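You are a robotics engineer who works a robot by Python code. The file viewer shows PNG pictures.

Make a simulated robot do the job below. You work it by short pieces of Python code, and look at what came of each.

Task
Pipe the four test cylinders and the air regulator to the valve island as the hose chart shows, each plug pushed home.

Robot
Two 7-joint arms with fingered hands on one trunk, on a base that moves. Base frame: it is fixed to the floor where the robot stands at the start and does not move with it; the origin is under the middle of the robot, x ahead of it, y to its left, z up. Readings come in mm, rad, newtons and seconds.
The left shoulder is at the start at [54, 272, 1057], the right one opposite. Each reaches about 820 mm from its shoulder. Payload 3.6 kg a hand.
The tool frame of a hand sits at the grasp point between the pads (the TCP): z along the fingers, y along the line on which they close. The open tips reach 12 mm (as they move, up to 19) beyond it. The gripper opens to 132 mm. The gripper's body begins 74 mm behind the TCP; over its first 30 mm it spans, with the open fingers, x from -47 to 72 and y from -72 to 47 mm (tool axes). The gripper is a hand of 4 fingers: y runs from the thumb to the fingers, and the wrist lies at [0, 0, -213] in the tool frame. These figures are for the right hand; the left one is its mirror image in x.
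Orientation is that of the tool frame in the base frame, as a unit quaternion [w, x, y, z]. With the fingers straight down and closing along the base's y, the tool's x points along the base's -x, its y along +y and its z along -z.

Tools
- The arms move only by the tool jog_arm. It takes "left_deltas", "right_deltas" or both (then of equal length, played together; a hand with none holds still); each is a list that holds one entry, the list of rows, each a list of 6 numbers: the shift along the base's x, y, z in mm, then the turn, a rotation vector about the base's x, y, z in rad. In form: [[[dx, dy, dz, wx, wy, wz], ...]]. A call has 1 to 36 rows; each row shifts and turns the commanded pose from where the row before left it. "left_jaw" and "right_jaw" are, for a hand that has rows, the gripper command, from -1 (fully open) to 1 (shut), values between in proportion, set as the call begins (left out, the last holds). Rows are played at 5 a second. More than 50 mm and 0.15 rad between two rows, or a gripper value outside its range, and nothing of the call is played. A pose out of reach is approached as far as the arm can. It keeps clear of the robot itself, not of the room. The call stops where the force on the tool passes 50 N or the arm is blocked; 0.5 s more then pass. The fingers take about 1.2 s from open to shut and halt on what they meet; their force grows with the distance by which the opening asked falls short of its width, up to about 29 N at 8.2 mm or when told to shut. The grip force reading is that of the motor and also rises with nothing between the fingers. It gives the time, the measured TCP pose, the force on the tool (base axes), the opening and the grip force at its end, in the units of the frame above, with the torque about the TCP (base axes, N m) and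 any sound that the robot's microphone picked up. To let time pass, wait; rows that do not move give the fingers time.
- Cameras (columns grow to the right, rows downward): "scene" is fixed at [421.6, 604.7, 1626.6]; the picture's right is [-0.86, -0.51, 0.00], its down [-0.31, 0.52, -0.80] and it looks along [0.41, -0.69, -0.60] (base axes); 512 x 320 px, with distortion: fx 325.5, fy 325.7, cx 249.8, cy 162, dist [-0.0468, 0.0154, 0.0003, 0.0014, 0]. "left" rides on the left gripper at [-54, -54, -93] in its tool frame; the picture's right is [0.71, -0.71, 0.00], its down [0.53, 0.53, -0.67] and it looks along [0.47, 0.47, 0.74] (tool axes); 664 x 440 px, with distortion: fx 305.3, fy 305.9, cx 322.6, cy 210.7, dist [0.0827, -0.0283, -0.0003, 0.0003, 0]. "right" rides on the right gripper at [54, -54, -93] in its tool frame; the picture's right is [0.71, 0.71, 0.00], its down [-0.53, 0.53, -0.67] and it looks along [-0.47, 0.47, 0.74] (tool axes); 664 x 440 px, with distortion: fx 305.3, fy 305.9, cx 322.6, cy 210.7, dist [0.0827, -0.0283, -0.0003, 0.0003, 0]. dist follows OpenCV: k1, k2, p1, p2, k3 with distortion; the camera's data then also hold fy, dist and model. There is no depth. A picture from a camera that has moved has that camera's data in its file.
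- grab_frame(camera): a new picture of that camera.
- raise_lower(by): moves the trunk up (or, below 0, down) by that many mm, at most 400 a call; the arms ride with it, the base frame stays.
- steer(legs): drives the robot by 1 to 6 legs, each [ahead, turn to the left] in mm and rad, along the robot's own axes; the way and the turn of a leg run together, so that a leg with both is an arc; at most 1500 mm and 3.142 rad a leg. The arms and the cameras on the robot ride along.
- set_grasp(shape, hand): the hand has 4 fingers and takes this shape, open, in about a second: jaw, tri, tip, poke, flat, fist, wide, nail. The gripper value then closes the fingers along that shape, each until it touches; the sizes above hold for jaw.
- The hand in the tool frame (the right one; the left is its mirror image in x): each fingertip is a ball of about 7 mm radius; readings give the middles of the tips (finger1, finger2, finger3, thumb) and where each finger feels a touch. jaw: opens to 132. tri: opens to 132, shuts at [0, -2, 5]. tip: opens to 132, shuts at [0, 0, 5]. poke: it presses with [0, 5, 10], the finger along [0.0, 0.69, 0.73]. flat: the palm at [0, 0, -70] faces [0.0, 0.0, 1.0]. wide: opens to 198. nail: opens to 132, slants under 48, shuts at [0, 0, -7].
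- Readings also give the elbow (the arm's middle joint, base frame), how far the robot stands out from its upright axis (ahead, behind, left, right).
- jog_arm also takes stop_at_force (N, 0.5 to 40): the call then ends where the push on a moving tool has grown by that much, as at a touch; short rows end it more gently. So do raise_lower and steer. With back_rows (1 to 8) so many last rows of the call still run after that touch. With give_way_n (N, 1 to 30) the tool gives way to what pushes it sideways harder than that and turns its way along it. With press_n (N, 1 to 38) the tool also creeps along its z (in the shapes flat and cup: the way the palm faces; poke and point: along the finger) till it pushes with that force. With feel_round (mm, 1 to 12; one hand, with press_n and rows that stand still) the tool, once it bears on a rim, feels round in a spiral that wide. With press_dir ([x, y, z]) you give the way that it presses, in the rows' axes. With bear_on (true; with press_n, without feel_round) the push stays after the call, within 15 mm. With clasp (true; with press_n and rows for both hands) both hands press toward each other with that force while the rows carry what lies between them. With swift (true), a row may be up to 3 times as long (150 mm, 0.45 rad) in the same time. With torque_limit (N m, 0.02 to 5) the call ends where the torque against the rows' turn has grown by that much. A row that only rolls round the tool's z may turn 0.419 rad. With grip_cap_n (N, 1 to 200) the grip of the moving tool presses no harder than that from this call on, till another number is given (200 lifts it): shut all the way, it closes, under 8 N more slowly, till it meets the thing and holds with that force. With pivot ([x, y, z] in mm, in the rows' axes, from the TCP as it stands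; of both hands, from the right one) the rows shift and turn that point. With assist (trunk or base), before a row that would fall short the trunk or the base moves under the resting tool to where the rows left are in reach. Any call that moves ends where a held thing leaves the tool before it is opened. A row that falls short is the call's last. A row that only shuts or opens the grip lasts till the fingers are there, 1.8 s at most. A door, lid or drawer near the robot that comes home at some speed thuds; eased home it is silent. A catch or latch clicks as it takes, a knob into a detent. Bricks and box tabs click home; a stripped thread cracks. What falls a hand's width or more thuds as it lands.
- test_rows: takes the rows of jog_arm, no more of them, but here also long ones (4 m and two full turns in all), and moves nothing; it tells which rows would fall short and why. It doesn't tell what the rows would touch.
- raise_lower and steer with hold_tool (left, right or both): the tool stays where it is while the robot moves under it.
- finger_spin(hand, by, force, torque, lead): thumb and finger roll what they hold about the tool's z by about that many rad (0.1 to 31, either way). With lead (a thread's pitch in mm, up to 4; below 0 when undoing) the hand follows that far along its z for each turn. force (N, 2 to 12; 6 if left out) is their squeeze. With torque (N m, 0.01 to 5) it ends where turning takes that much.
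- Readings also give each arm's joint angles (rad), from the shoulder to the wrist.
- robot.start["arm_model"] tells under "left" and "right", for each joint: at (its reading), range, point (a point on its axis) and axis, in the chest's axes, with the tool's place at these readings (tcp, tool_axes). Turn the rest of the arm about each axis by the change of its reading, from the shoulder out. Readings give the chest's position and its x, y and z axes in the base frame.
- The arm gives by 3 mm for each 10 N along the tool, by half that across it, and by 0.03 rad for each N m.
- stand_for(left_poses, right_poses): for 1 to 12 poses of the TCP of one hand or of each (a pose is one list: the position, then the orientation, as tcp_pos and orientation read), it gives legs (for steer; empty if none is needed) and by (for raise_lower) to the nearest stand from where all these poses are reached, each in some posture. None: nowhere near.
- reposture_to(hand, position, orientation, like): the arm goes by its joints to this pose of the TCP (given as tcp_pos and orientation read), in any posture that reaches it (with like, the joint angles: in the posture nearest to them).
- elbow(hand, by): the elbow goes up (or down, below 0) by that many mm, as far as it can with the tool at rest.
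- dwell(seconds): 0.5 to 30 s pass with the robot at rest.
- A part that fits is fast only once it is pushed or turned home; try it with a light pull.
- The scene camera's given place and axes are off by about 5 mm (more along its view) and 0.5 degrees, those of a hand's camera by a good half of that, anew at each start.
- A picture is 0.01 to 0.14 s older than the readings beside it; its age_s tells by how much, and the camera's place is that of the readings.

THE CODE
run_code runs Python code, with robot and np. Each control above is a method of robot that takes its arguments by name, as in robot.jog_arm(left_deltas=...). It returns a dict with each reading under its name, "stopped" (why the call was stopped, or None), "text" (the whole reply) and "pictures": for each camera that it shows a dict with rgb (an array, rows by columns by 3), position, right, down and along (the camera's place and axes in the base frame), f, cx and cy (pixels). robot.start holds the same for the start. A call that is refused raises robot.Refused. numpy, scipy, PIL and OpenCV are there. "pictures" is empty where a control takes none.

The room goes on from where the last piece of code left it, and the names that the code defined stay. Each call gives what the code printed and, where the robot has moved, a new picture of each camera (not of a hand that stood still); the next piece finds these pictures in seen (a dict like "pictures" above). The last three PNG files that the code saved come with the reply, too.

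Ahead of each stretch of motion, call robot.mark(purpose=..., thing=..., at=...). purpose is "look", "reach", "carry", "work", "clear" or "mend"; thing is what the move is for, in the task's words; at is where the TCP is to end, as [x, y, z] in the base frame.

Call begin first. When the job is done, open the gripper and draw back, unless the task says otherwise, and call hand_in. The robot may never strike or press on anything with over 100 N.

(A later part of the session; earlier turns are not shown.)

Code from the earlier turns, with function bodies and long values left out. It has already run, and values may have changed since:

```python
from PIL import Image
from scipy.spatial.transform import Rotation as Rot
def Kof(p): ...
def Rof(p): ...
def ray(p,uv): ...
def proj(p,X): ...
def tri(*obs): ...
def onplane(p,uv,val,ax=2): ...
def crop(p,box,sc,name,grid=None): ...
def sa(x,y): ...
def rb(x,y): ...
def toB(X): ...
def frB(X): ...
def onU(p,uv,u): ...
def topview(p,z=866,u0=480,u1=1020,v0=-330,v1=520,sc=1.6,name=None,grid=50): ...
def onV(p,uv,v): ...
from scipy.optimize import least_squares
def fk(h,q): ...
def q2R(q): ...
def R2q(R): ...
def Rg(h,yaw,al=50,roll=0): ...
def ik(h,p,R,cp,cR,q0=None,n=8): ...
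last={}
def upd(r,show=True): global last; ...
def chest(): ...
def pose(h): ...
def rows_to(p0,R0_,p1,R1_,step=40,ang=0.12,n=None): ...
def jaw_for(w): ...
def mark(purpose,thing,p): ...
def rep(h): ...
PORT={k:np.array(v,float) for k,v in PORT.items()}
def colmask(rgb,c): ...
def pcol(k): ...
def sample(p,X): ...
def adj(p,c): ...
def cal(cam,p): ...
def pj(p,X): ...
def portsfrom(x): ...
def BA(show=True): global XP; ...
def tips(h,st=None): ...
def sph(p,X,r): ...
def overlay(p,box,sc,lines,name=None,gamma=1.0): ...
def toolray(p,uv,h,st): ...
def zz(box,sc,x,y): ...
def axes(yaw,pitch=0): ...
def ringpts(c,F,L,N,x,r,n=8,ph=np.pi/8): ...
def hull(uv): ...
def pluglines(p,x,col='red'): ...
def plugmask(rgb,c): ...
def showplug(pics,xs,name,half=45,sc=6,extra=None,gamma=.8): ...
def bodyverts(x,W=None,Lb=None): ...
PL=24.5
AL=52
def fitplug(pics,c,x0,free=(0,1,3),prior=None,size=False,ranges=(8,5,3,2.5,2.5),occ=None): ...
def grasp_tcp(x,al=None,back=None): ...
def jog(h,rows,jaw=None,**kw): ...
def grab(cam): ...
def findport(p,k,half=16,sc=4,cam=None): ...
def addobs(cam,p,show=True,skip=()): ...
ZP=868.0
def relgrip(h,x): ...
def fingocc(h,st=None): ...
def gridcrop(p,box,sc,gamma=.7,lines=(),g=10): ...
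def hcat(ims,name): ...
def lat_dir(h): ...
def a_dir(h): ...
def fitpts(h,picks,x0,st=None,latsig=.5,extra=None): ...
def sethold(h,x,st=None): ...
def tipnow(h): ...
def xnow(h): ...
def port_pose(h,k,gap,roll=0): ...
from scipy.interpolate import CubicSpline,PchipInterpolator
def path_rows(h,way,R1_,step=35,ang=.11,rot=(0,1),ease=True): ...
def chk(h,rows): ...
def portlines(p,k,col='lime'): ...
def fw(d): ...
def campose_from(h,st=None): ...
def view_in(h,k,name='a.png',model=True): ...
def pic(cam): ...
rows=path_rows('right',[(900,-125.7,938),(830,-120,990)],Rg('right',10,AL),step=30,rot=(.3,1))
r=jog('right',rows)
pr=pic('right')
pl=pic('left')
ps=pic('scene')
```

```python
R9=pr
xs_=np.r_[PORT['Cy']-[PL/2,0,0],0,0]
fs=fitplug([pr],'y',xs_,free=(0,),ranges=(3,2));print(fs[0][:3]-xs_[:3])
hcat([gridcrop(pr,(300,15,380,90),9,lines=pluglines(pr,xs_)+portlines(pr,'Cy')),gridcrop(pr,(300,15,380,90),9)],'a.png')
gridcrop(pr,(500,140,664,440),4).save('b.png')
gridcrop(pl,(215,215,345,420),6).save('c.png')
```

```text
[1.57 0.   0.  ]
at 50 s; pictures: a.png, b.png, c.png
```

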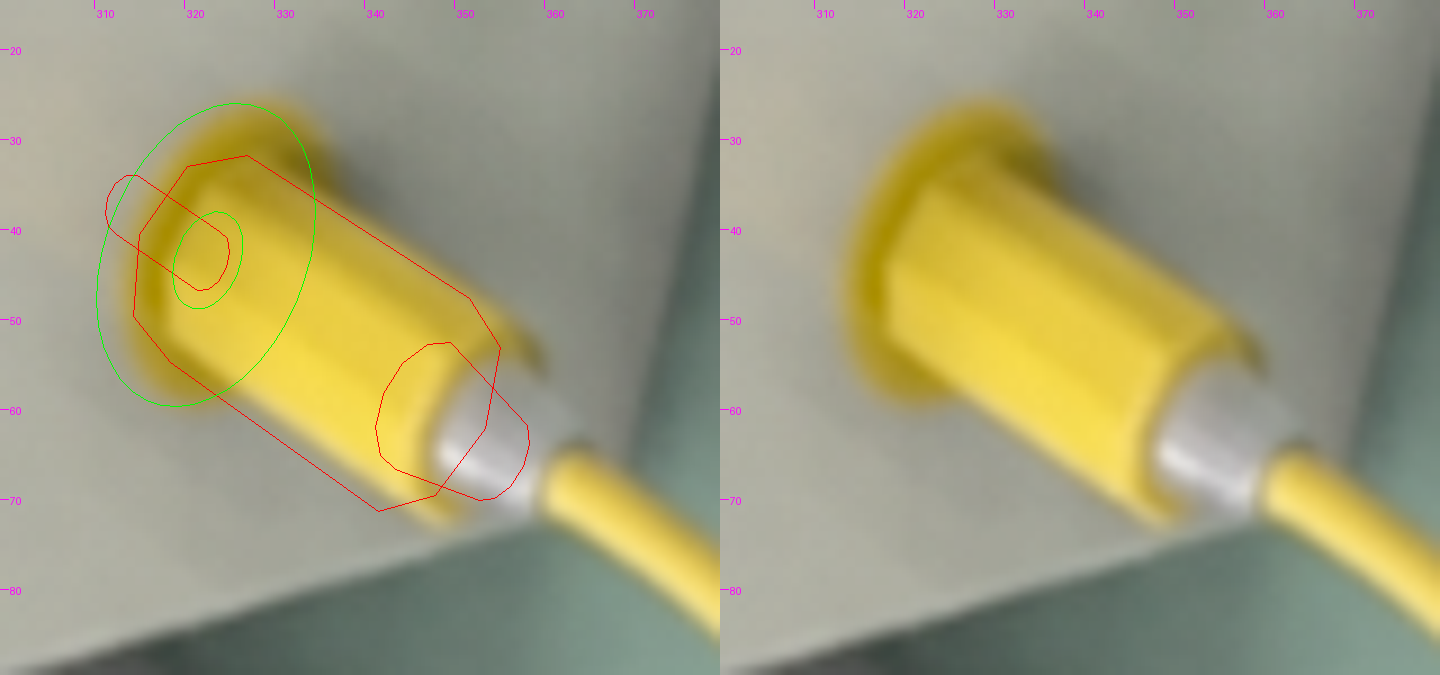

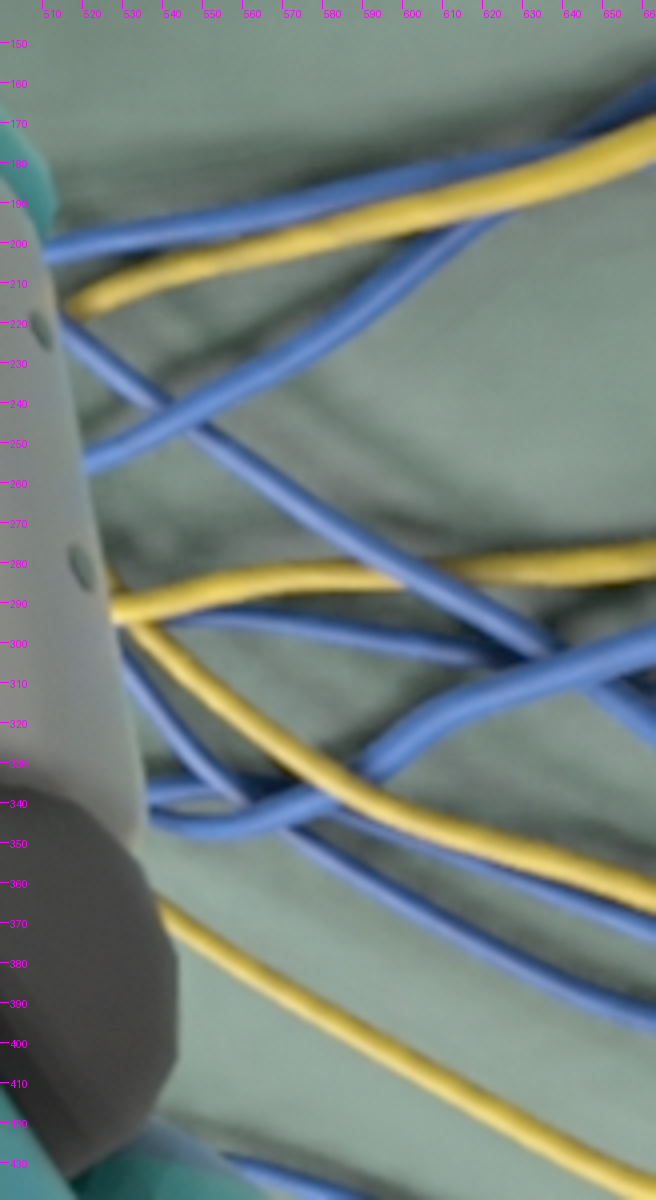

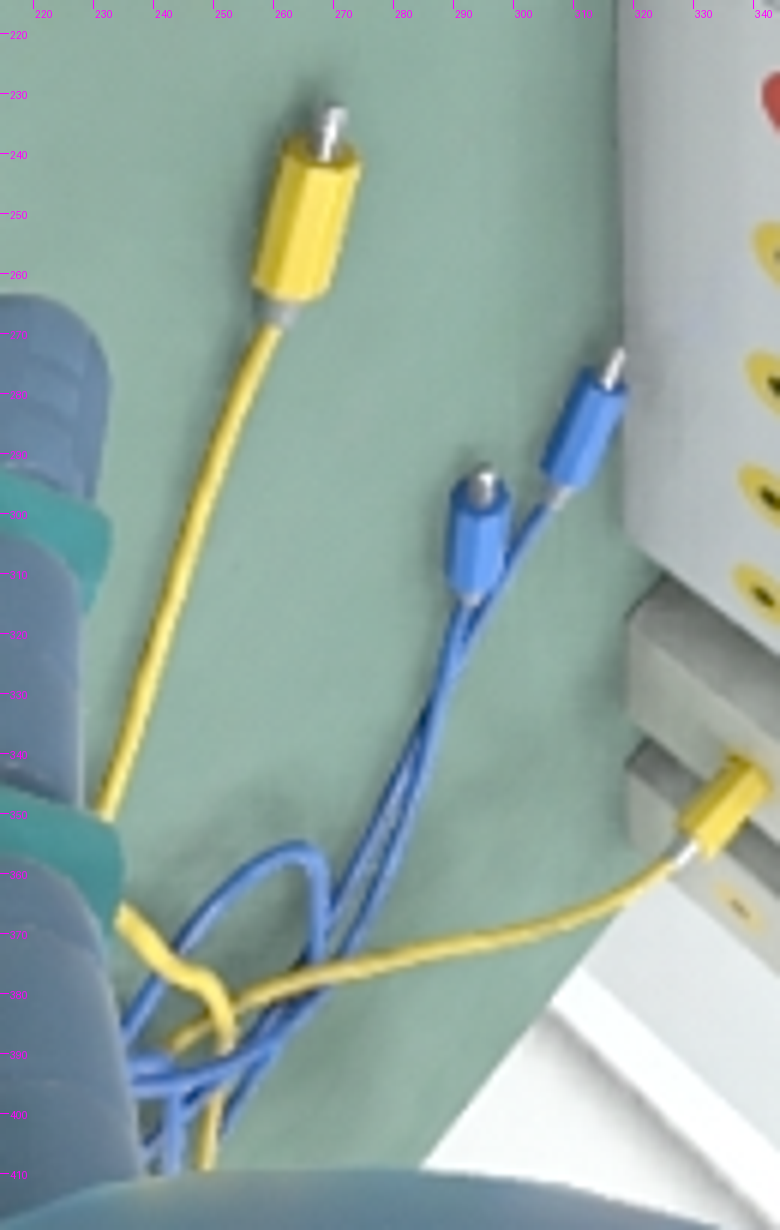

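```python
PL=25.5;PIN=9.5;FER=7.5;XB,XF,XT=PL/2+PIN-2.2,-PL/2-FER,PL/2+PIN
def guess(p,tip,collar,z=None):
    a=toB(onplane(p,tip,z or ZP));b=toB(onplane(p,collar,z or ZP));d=a-b
    return np.r_[(a+b)/2-d/np.linalg.norm(d)*(XT+XF)/2,np.degrees(np.arctan2(d[1],d[0])),0],np.linalg.norm(d)
G={}
for nm,c,a,b in(('Y3b','y',(270,232),(260,268.5)),('B1a','b',(317.5,272.5),(306,299)),('B1b','b',(295.3,293),(292.5,316))):
    g,l=guess(pl,a,b);f=fitplug([pl,pr],c,g,free=(0,1,3),ranges=(3,2,2));print(nm,g,l,f);G[nm]=f[0]
showplug([pl,pr,ps],list(G.values()),'a.png',half=45)
topview(pl,z=865,u0=740,u1=940,v0=-130,v1=200,sc=4,grid=20,name='b.png')
```

```text
Y3b [842.88 166.44 868.    62.89   0.  ] 43.03605403865765 (array([843.91, 167.  , 868.  ,  63.61,   0.  ]), 43, 0.26)
B1a [909.81  30.59 868.    53.6    0.  ] 43.85631236878832 (array([911.49,  30.46, 868.  ,  54.4 ,   0.  ]), 31, 0.36)
B1b [873.35  27.8  868.    78.4    0.  ] 46.13622056169347 (array([874.48,  29.08, 868.  ,  82.45,   0.  ]), 19, 0.27)
at 50 s; pictures: a.png, b.png
```

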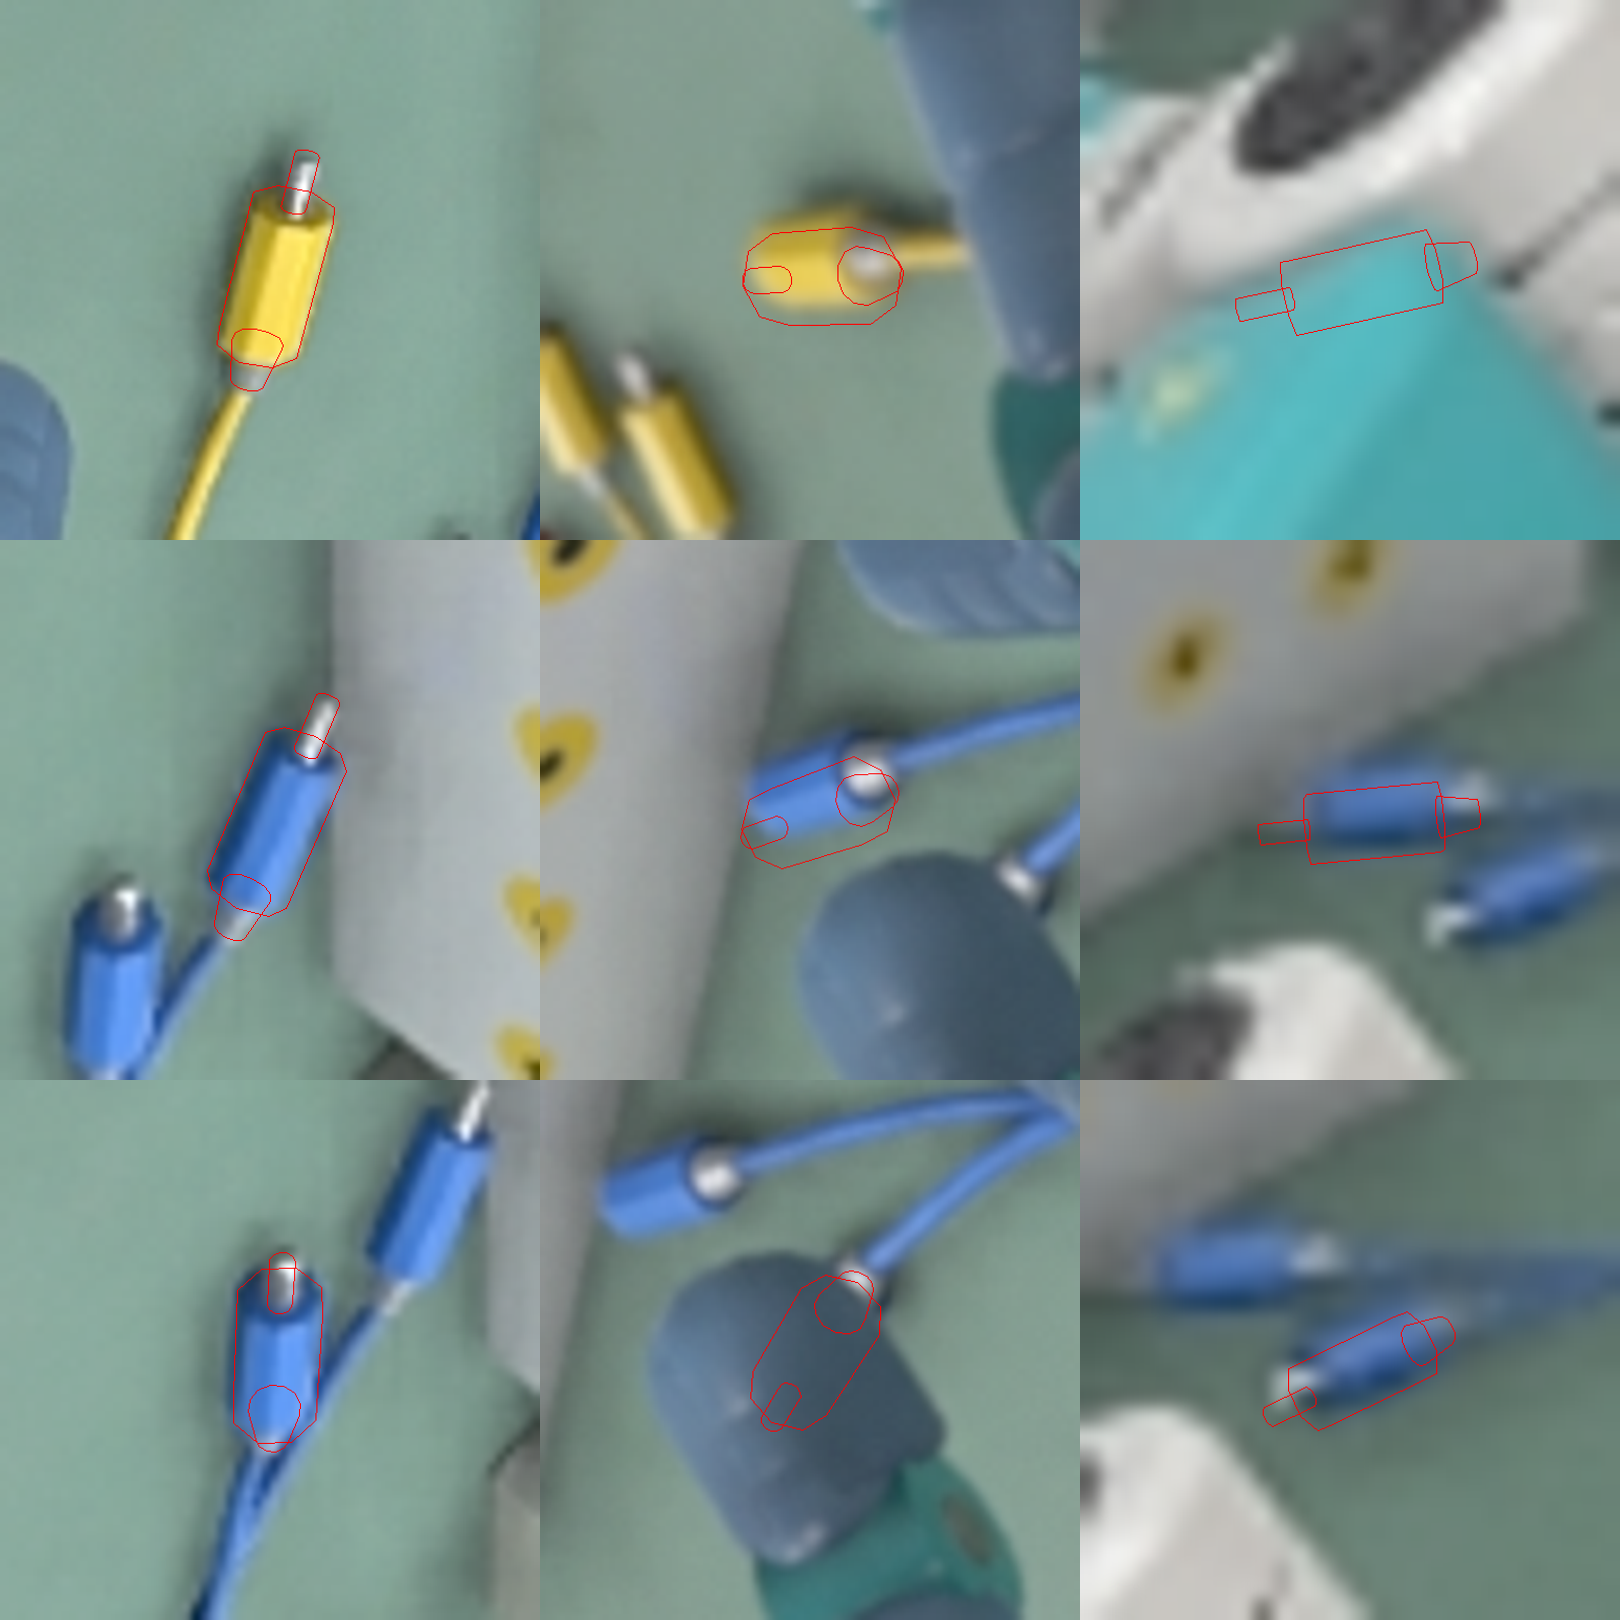

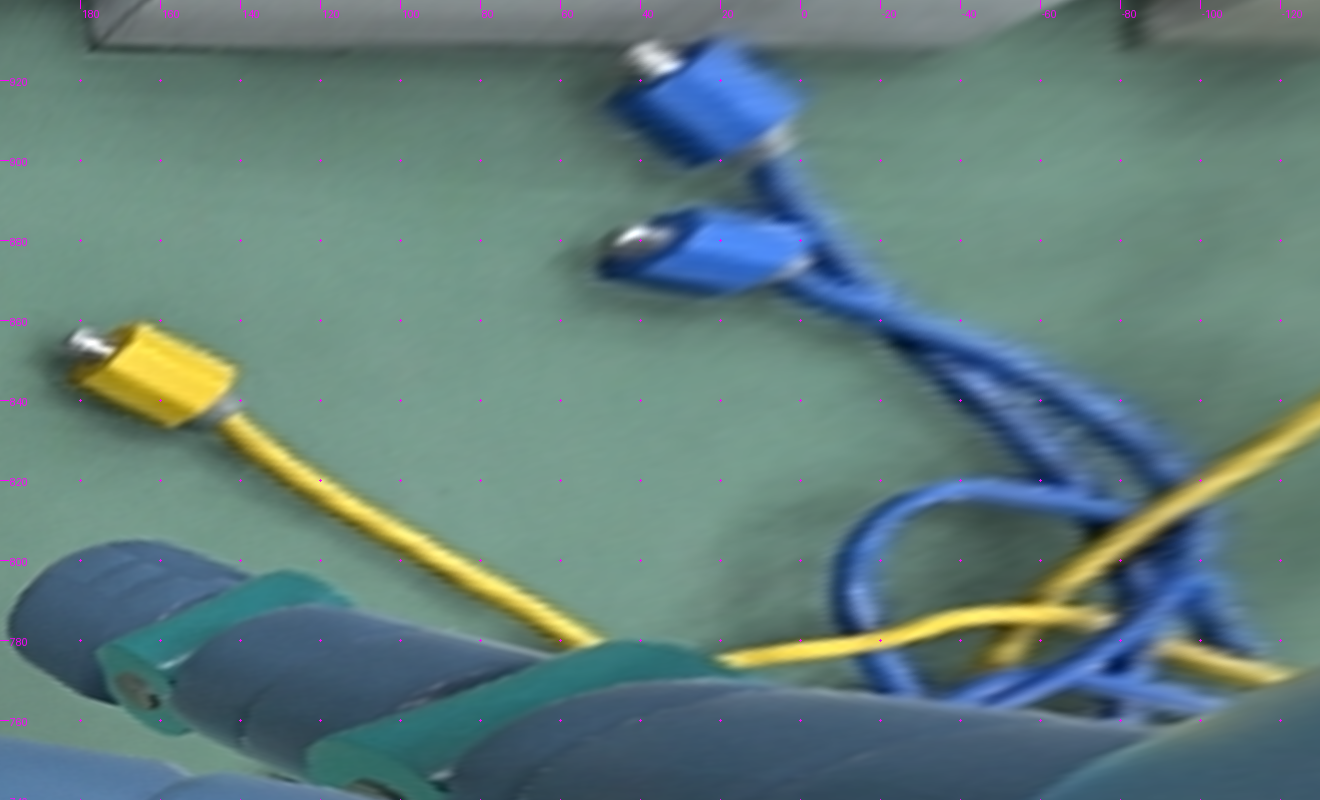

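```python
DONE={'Cy'}
def refine(p,show=True,skip=()):
    ob=[]
    for k in PORT:
        if k in DONE or k in skip:continue
        f=findport(p,k)
        if f is not None:ob.append((k,f[0]))
    if not ob:
        if show:print('no ports seen')
        return p
    def f(c):
        q=adj(p,c);return np.r_[np.concatenate([(pj(q,frB(PORT[k]))-uv)/.3 for k,uv in ob]),c/np.r_[[.003]*3,[.7]*3]]
    r=least_squares(f,np.zeros(6),loss='soft_l1')
    if show:print('refined by',[k for k,_ in ob],np.degrees(r.x[:3]),r.x[3:])
    return adj(p,r.x)
pl=refine(pl);pr=refine(pr)
for nm,c in(('Y3b','y'),('B1a','b'),('B1b','b')):
    f=fitplug([pl,pr],c,G[nm],free=(0,1,2,3),ranges=(4,3,2,2));print(nm,f);G[nm]=f[0]
showplug([pl,pr],[G['Y3b'],G['B1a']],'a.png',half=40)
SIDE={'right':0,'left':0}
Rg0=Rg
def Rg(h,yaw,al=None,roll=0,side=None):
    side=SIDE[h] if side is None else side
    return Rg0(h,yaw,AL if al is None else al,roll)@Rot.from_rotvec([0,0,np.radians(side)]).as_matrix()
cp,cR=chest();q=np.array(last['right_joint angles'])
for p_,y,sd in(((875,22,883),80,0),((875,22,883),80,180),((905,20,883),45,180),((915,-126,997),0,180),((915,-29,966),0,180),((875,22,883),80,-90)):
    q0=q.copy();q0[6]=np.clip(q[6]+np.radians(sd)-np.radians(y),-2.9,2.9)
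    print(p_,y,sd,*ik('right',p_,Rg('right',y,side=sd),cp,cR,q0=q0,n=1))
```

```text
refined by ['Ay', 'Ab', 'By', 'Bb', 'P', '1y', '1b', '2y', '2b', '3y', '3b', '4y', '4b', 'Cb', 'Dy', 'Db'] [0.01 0.2  0.02] [0.8  1.11 0.15]
refined by ['1y', '3y', '4y', 'Cb'] [ 0.02 -0.09 -0.1 ] [-0.96 -0.09 -0.15]
Y3b (array([846.01, 162.99, 867.59,  64.85,   0.  ]), 59, 0.25)
B1a (array([914.16,  24.9 , 867.62,  54.37,   0.  ]), 53, 0.28)
B1b (array([876.44,  26.17, 868.93,  82.49,   0.  ]), 18, 0.27)
(875, 22, 883) 80 0 [ 1.27  0.52 -1.54  0.89 -0.52  0.71 -0.64] 0.007511873990463777 [ 613.06 -273.05 1126.96]
(875, 22, 883) 80 180 [ 1.38  0.51 -1.8   0.89 -0.15  0.67  2.32] 0.002856531582218002 [ 620.62 -262.55 1151.29]
(905, 20, 883) 45 180 [ 1.12  0.57 -1.29  1.26  1.04 -0.43  1.08] 0.017726125150626573 [ 594.36 -300.43 1092.85]
(915, -126, 997) 0 180 [ 1.48  0.87 -1.59  1.68  0.62 -0.99  2.34] 0.013890178343765878 [ 594.56 -353.11 1222.51]
(915, -29, 966) 0 180 [ 1.25  0.55 -1.26  1.5   0.44 -1.21  2.18] 0.06616143156314222 [ 611.48 -282.65 1129.6 ]
(875, 22, 883) 80 -90 [ 1.16  0.5  -1.26  0.89 -0.88  0.79 -2.07] 0.029044887461021247 [ 603.37 -276.6  1098.87]
at 50 s; pictures: a.png
```

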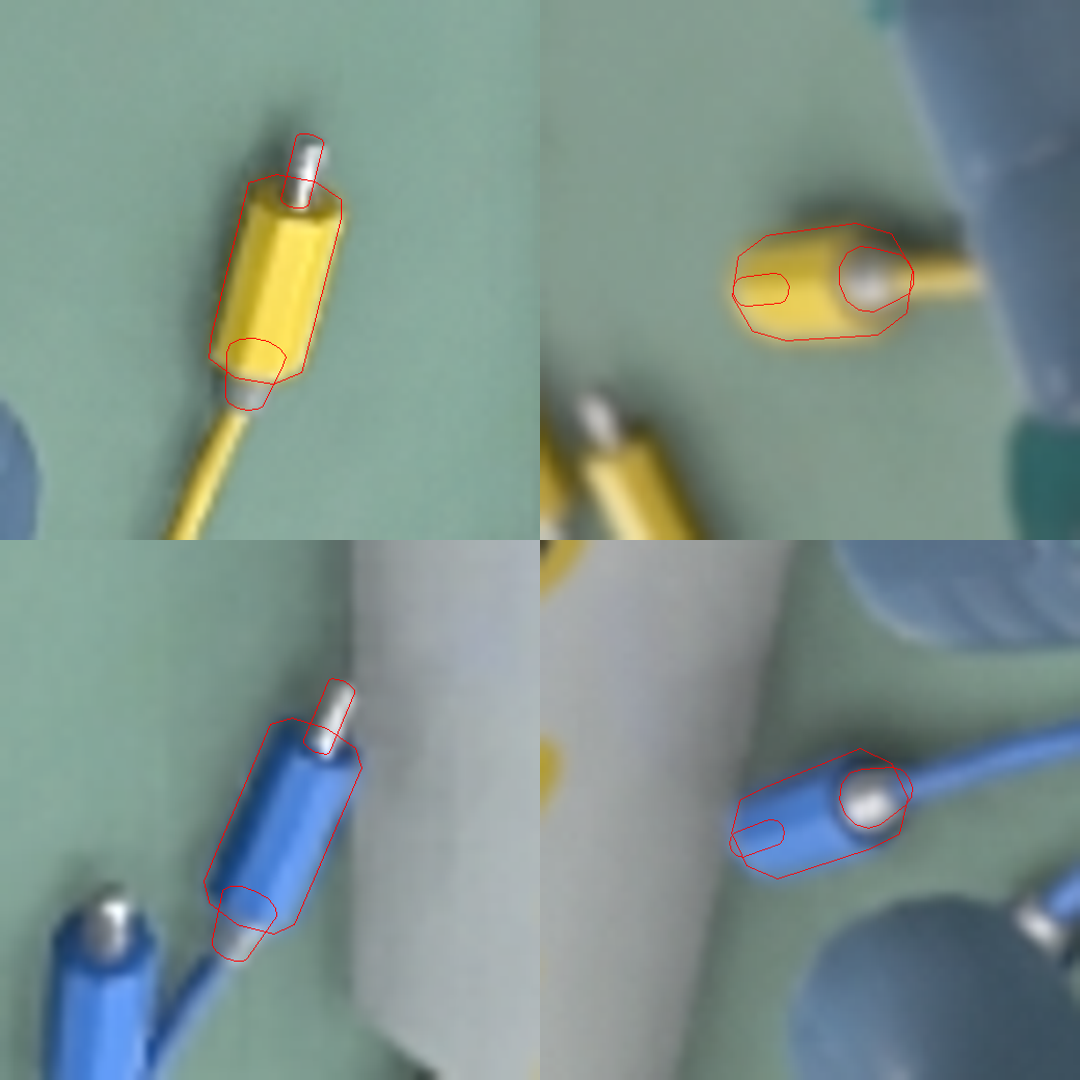

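```python
def wrist(h): p,R=pose(h);return p-213*R[:,2]
ims=[]
for h in('right','left'):
    w=frB(wrist(h));c=pj(ps,w).astype(int)
    ims.append(overlay(ps,(c[0]-45,c[1]-40,c[0]+45,c[1]+40),8,[(sph(ps,w,r),col) for r,col in((45,'red'),(60,'yellow'))]+[(pj(ps,w),'red'),(pj(ps,frB(np.array([wrist(h),pose(h)[0]]))),'red')]))
hcat(ims,'a.png')
print(tri((pr,(0.5*(178)-.5,0.5*314-.5)),(ps,(287,113.5))))
for uv in((178,314),(82,338),(45,52)):print(toB(onplane(pr,np.array(uv)/2-.5,1056)),onV(pr,np.array(uv)/2-.5,-114),onV(pr,np.array(uv)/2-.5,-138))
```

```text
(array([ 829.92, -351.84, 1062.38]), [6.429286174596617, 6.429286174596373])
[ 878.   -133.17 1056.  ] [ 904.95 -114.   1057.52] [ 871.22 -138.   1055.62]
[ 804.39 -185.65 1056.  ] [ 905.48 -114.   1073.45] [ 871.62 -138.   1067.6 ]
[ 955.74 -145.48 1056.  ] [1045.67 -114.   1058.96] [ 977.1 -138.  1056.7]
at 50 s; pictures: a.png
```

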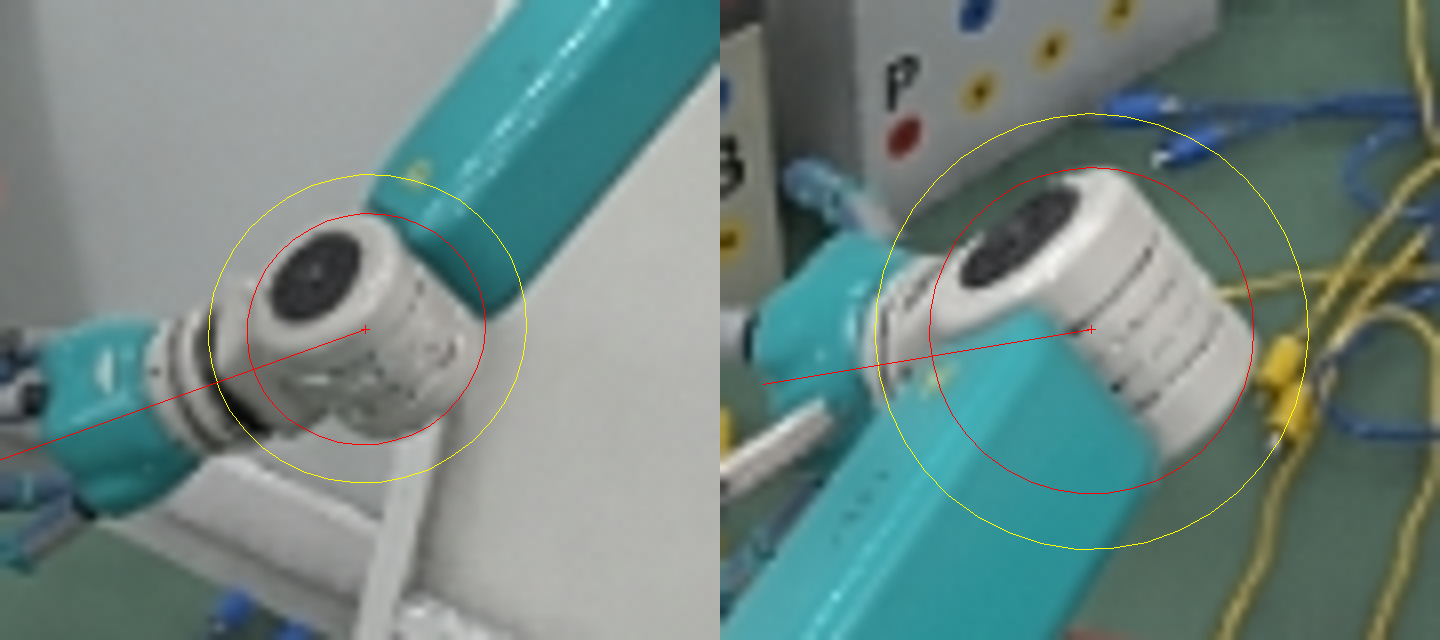

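```python
ZP=867.6
ORI={'right':[10,AL,0,0],'left':[0,50,0,0]}   # yaw, tilt, roll, side
def path_rows2(h,way,ori1,Rend=None,step=38,ang=.135,rot=(0,1)):
    p0,R0_=pose(h);W=np.array([p0]+[np.array(w,float) for w in way]);sl=np.r_[0,np.cumsum(np.linalg.norm(np.diff(W,axis=0),axis=1))]
    cs=PchipInterpolator(sl/sl[-1],W);o0=np.array(ORI[h],float);o1=np.array(ori1,float)
    Rf=lambda o:Rg(h,o[0],o[1],o[2],o[3])
    e0=Rot.from_matrix(Rf(o0).T@R0_).as_rotvec();e1=np.zeros(3) if Rend is None else Rot.from_matrix(Rf(o1).T@Rend).as_rotvec()
    assert np.linalg.norm(e0)<.6,e0
    for n in range(1,37):
        t=np.linspace(0,1,n+1)
        if n>2:
            w=np.ones(n);w[0]=w[-1]=.5
            if n>6:w[1]=w[-2]=.85
            t=np.r_[0,np.cumsum(w)]/w.sum()
        P=cs(t);a=np.clip((t-rot[0])/(rot[1]-rot[0]),0,1)
        Rs=[Rf(o0+(o1-o0)*x)@Rot.from_rotvec(e0+(e1-e0)*x).as_matrix() for x in a]
        dR=np.array([Rot.from_matrix(b@a_.T).as_rotvec() for a_,b in zip(Rs,Rs[1:])]);dP=np.diff(P,axis=0)
        if np.linalg.norm(dP,axis=1).max()<=step and np.linalg.norm(dR,axis=1).max()<=ang:break
    return [np.r_[frB(d),frB(w)] for d,w in zip(dP,dR)]
def go(h,way,ori,Rend=None,jaw=None,**kw):
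    rows=path_rows2(h,way,ori,Rend,**{k:kw.pop(k) for k in('step','ang','rot') if k in kw});print(len(rows),'rows')
    assert chk(h,rows)
    r=jog(h,rows,jaw=jaw,**kw);ORI[h]=list(ori);SIDE[h]=ori[3]
    print('err',pose(h)[0]-way[-1],np.degrees(Rot.from_matrix(pose(h)[1]@(Rg(h,*ori) if Rend is None else Rend).T).as_rotvec()))
    return r
x=G['B1b'].copy();x[2]=ZP;x[3]=77
g=grasp_tcp(x,al=50,back=8.5);print(g)
mark('reach','blue hose plug',g)
r=go('right',[(835,-40,975),g+[-6,-2,32]],[77,50,0,180],jaw=jaw_for(32),rot=(0,.9))
pr=refine(pic('right'));pl=refine(pic('left'))
```

```text
[875.59  22.49 882.5 ]
23 rows
t 55.0 stopped None
right tcp [868.82  20.18 914.1 ] F [-0.31 -0.39  0.4 ] w 32.3 ff 0.0 q [ 1.72  0.45 -2.42  1.09  0.77  0.64  1.9 ]
err [-0.76 -0.31 -0.4 ] [-0.01 -0.1  -0.  ]
refined by ['Ay', 'Ab', 'By', 'Bb', '3y'] [0.02 0.01 0.09] [ 0.23 -0.66  0.51]
refined by ['Ay', 'Ab', 'By', 'Bb', 'P', '1y', '1b', '2y', '2b', '3y', '3b', '4b', 'Cb'] [-0.    0.23  0.04] [1.2  0.99 0.12]
at 55 s; pictures: scene, right
```

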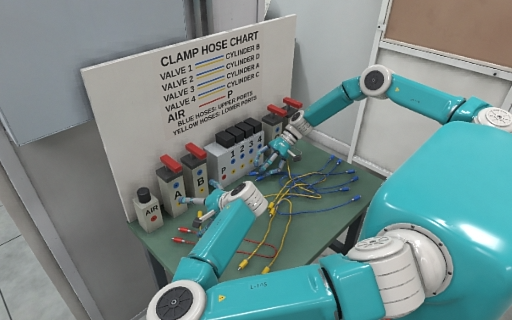

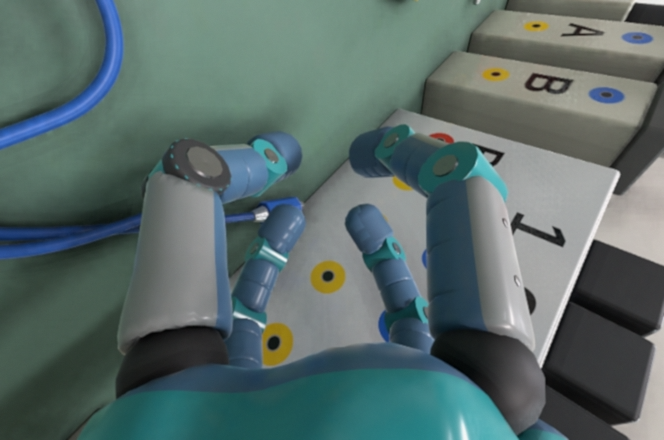

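```python
f=fitplug([pl],'b',x+[0,0,0,4,0],free=(0,1,3),ranges=(3,2,2));print(f)
x=f[0].copy();x[3]=77;g=grasp_tcp(x,al=50,back=8.5);print(g)
r=go('right',[g+[0,0,9]],[77,50,0,180],step=15)
pr=refine(pic('right'));pl=refine(pic('left'))
f=fitplug([pl,pr],'b',f[0],free=(0,1,3),ranges=(4,3,2,2),occ=fingocc('right'));print(f)
relgrip('right',f[0])
showplug([pl,pr],[f[0]],'a.png',half=40)
```

```text
(array([877.34,  24.77, 867.6 ,  80.27,   0.  ]), 18, 0.18)
[876.49  21.09 882.5 ]
2 rows
t 55.9 stopped None
right tcp [876.26  20.61 891.9 ] F [0.63 0.37 0.5 ] w 32.3 ff 0.1 q [ 1.64  0.41 -2.38  0.98  0.69  0.65  1.95]
err [-0.23 -0.48  0.4 ] [-0.06 -0.12  0.06]
refined by ['Ay', 'By', '3y'] [0.14 0.01 0.13] [-0.84 -0.52 -0.11]
refined by ['Ay', 'Ab', 'By', 'Bb', 'P', '1y', '1b', '2y', '2b', '3y', '3b', '4b', 'Cb', 'Db'] [0.01 0.2  0.02] [0.85 1.05 0.09]
(array([877.73,  25.35, 867.6 ,  80.04,   0.  ]), 57, 0.14)
tips rel plug (along,left,up)
 [[  9.81  15.52  32.78]
 [  8.15 -16.25  33.78]
 [-12.16 -15.25   8.94]
 [-10.76  17.46   8.66]]
at 56 s; pictures: scene, right, a.png
```

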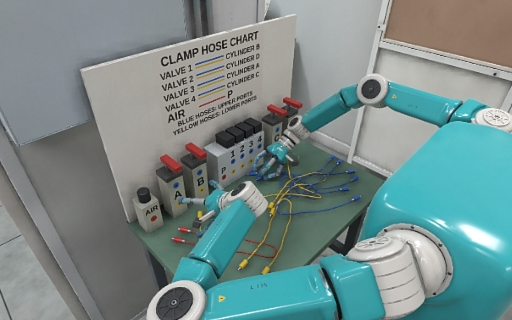

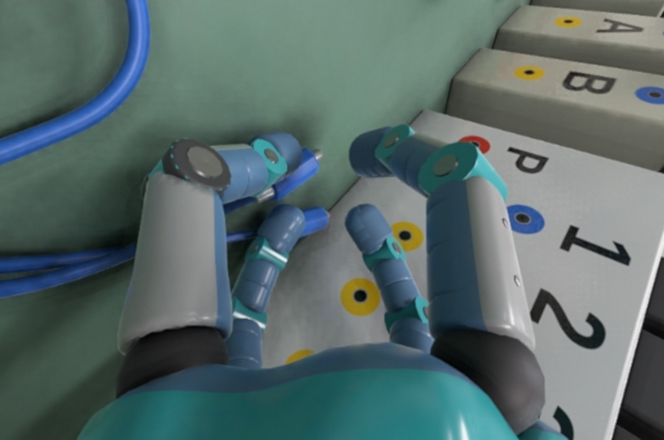

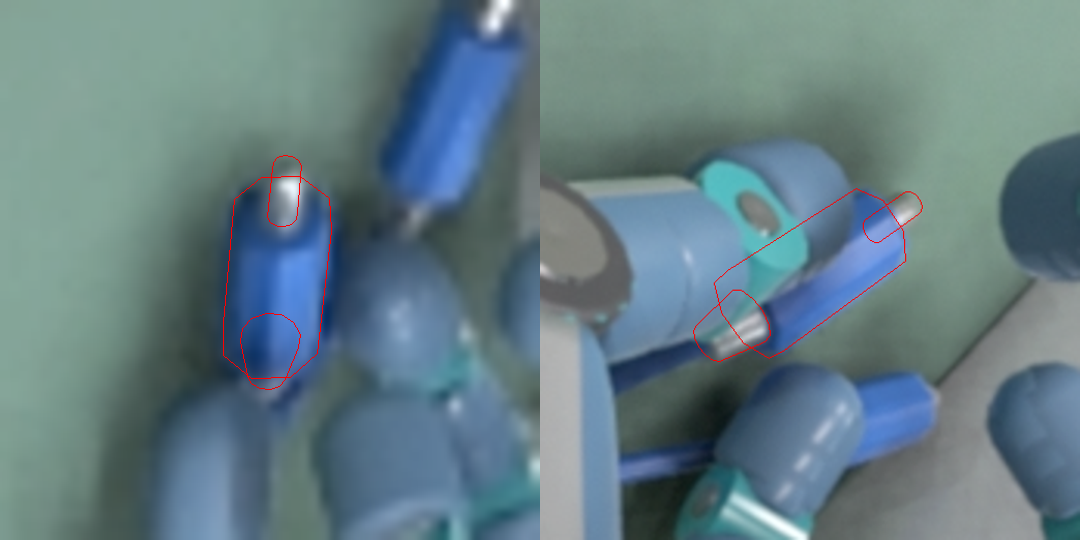

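```python
def rearpair(h): return {0:(0,1),180:(2,3)}[SIDE[h]%360]
def gripoff(h,x):
    "offset of the rear pair's middle, as it will be at contact, from the plug's centre (along,left,up)"
    F,L,N=axes(x[3]);p,R=pose(h);s_=(last[h+'_grip_width']/2+7)/2**.5
    a=R@(a_dir(h)*(1 if SIDE[h]%360==0 else -1));m=p-s_*a+5*R[:,2]
    M=np.stack([F,L,N],1);return (m+(s_-13.5)*a-x[:3])@M,(m-x[:3])@M,M
def touchdown(h,x,back=8.3,f=3.0,extra=2.0):
    o,m,M=gripoff(h,x);d=M@np.array([-back-o[0],-o[1],0]);dz=m[2]-0.6+extra;print('corr',d,'down',dz)
    n=int(np.ceil((dz-4.5)/5)) if dz>4.5 else 0
    rows=[fw(d/max(n,1)+[0,0,-(dz-4.5)/n]) for _ in range(n)]+[fw([0,0,-1.5])]*3
    r=jog(h,rows,stop_at_force=f);print('grip offset',*gripoff(h,x)[:2]);return r
XC=f[0]
r=touchdown('right',XC)
```

```text
corr [1.09 1.3  0.  ] down 9.949850935946326
t 57.5 stopped stopped in row 5 (right hand): the force on the tool changed by as much as was asked; the commanded pose now lies on the row's line, as far along as the tool got
right tcp [878.45  22.12 883.5 ] F [0.26 0.17 2.2 ] w 31.9 ff 0.1 q [ 1.59  0.42 -2.3   0.95  0.57  0.63  2.  ]
grip offset [-7.9  -1.08  2.35] [-9.66 -1.    0.26]
at 58 s; pictures: scene, right
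```

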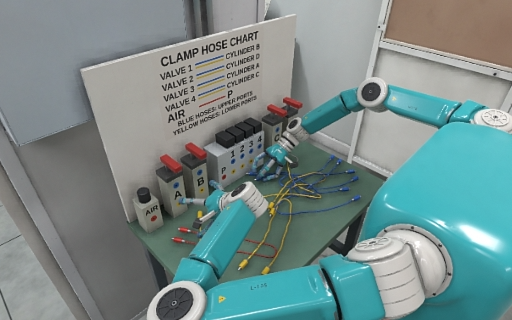

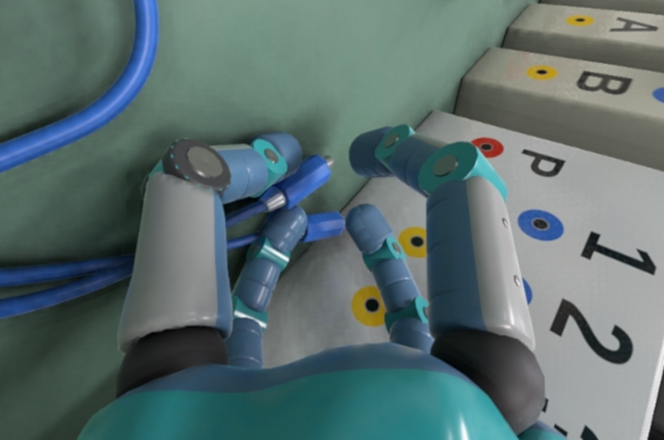

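```python
r=jog('right',[np.zeros(6)],jaw=1);print(last['right_fingertips'])
def ownpic(h):
    p=grab(h)['pictures'][h];q=campose_from(h);q['rgb']=p['rgb'];return cal(h,q)
po=ownpic('right')
gridcrop(po,(240,120,370,240),8).save('a.png')
```

```text
t 59.0 stopped None
right tcp [878.09  23.06 882.4 ] F [-0.12 -0.34  0.4 ] w 17.1 ff 0.0 q [ 1.59  0.42 -2.31  0.95  0.57  0.64  2.  ]
   right_touch: [-, -, [-12.7, -4.9, 5.9], [-4.2, -14.4, 5.7]]
[[10.3, 0.1, 6.6], [-0.3, 11.5, 5.6], [-17.1, -0.1, 5.8], [0.2, -18.8, 4.5]]
at 59 s; pictures: scene, right, a.png
```

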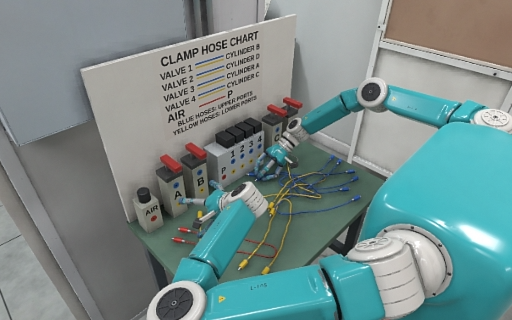

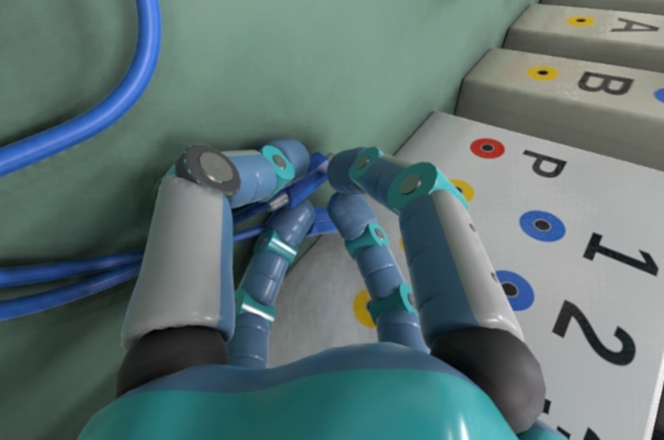

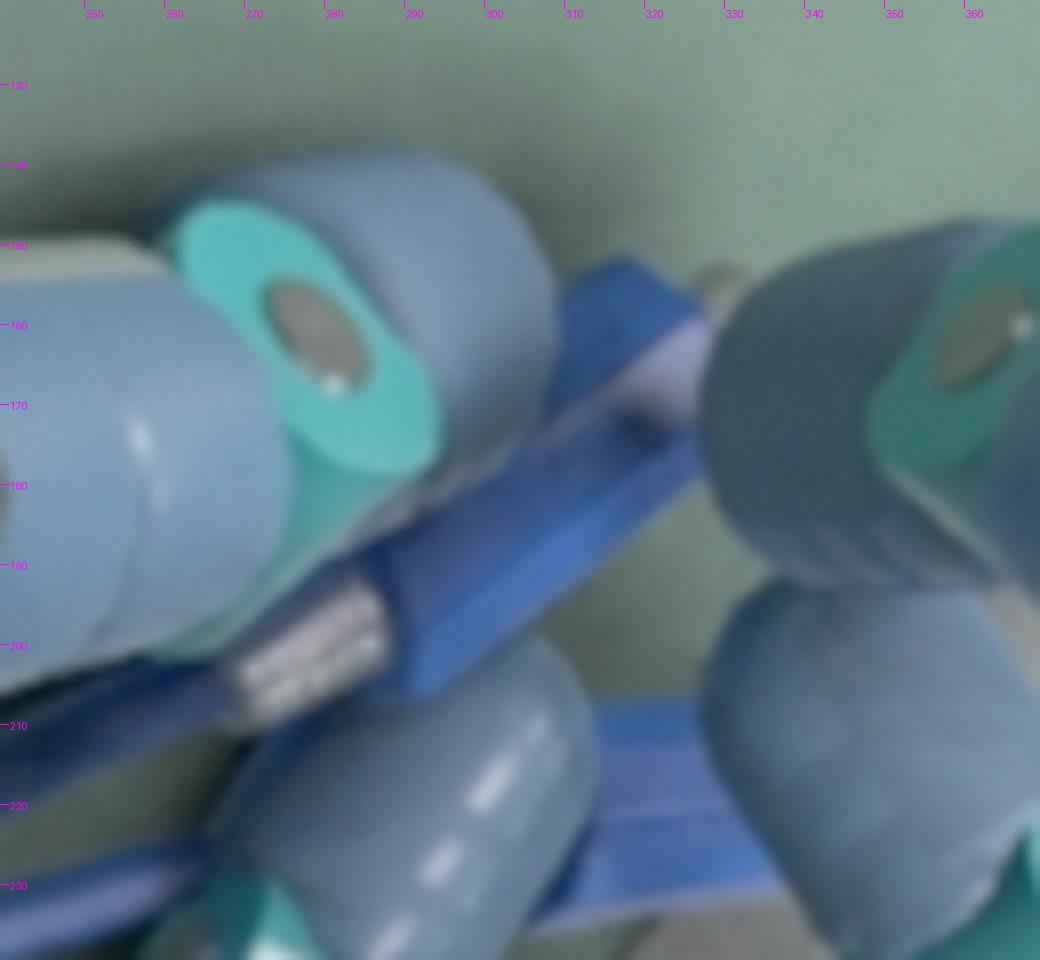

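```python
r=upd(robot.dwell(seconds=0.6));rep('right');print(last['right_fingertips'],last.get('right_touch'))
po=ownpic('right')
gridcrop(po,(240,120,370,240),8).save('a.png')
```

```text
t 59.6 stopped None
right tcp [878.19  23.09 882.4 ] F [-0.05  0.19  0.1 ] w 11.3 ff 24.6 q [ 1.59  0.42 -2.31  0.95  0.57  0.64  2.  ]
[[6.1, -0.3, 10.6], [0.4, 6.7, 9.5], [-15.6, -0.2, 4.7], [0.3, -18.6, 5.2]] [None, None, [-13.3, -4.1, 6.7], [-4.4, -15.0, 5.5]]
at 60 s; pictures: scene, right, a.png
```

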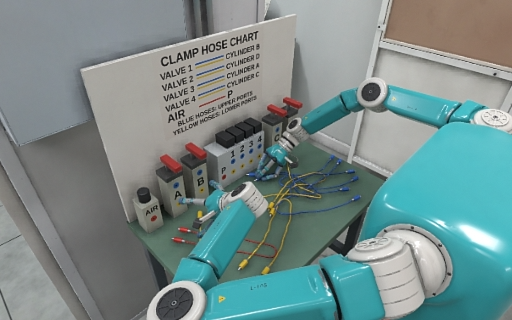

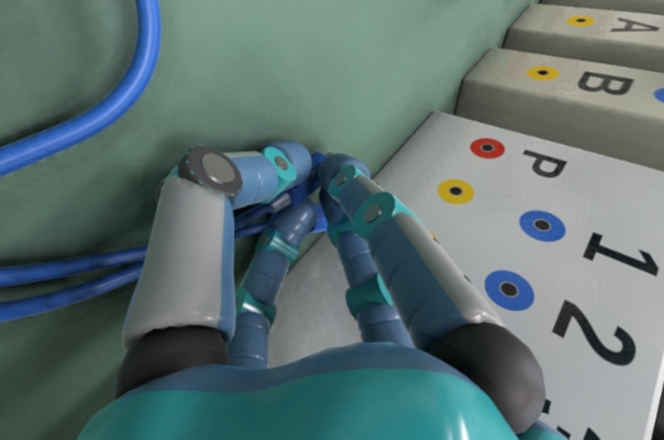

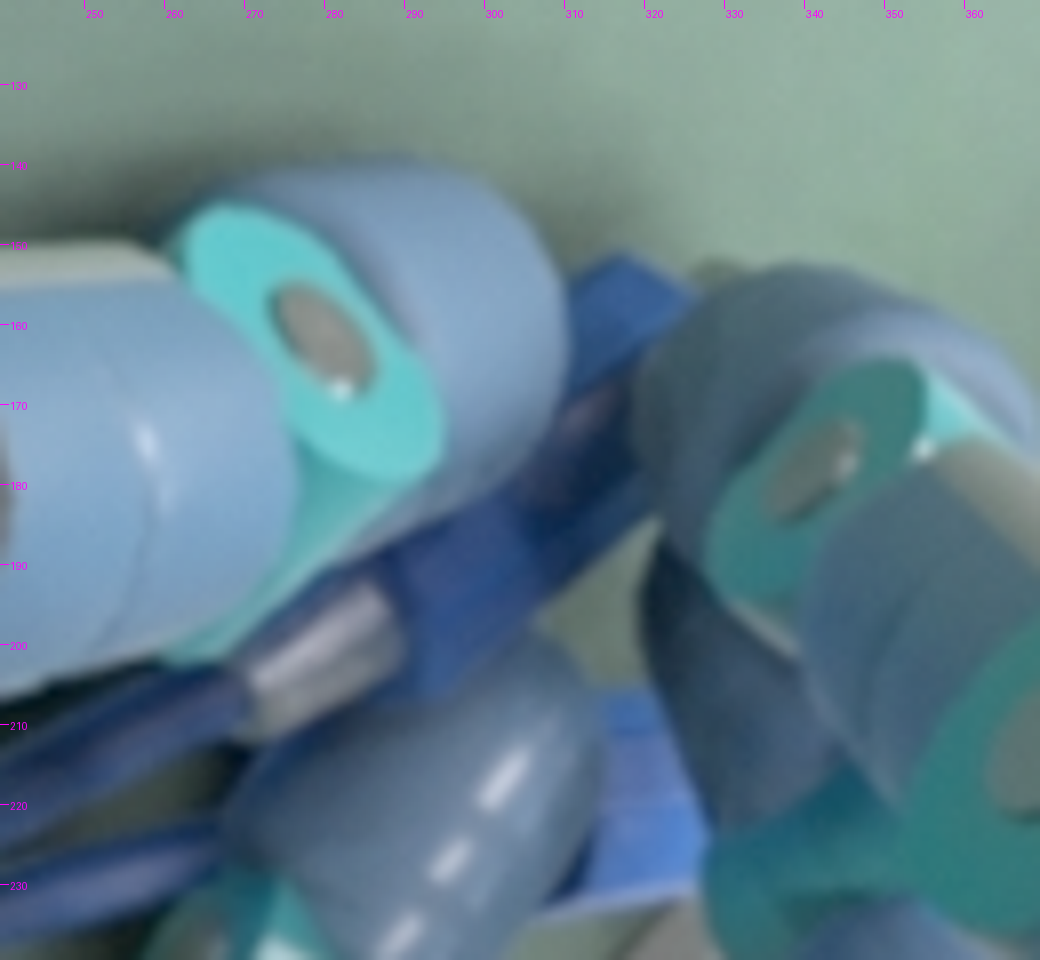

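```python
mark('carry','blue hose plug',(905,-126,997))
r=jog('right',[fw([0,0,0]),fw([0,0,5]),fw([-3,-3,12]),fw([-4,-6,13])]);print(last['right_fingertips'])
po=ownpic('right');pl=refine(pic('left'))
c=pj(pl,frB(pose('right')[0])).astype(int)
hcat([gridcrop(po,(250,130,360,230),7),gridcrop(pl,(c[0]-30,c[1]-40,c[0]+30,c[1]+20),12)],'a.png')
```

```text
t 61.0 stopped stopped in row 4 (right hand): the held thing left the tool; the commanded pose is now the measured one
right tcp [875.68  20.87 891.7 ] F [ 0.61  0.06 -0.1 ] w 3.0 ff 0.0 q [ 1.6   0.46 -2.26  0.99  0.51  0.61  2.04]
[[8.9, -0.2, 8.6], [0.3, 0.3, 4.5], [-10.7, -0.6, 5.7], [-0.5, -11.7, 5.2]]
refined by ['Ay', 'Ab', 'By', 'Bb', 'P', '1y', '1b', '2y', '2b', '3y', '3b', '4y', '4b', 'Cb'] [ 0.03  0.06 -0.16] [-0.33 -0.14  0.1 ]
at 61 s; pictures: scene, right, a.png
```

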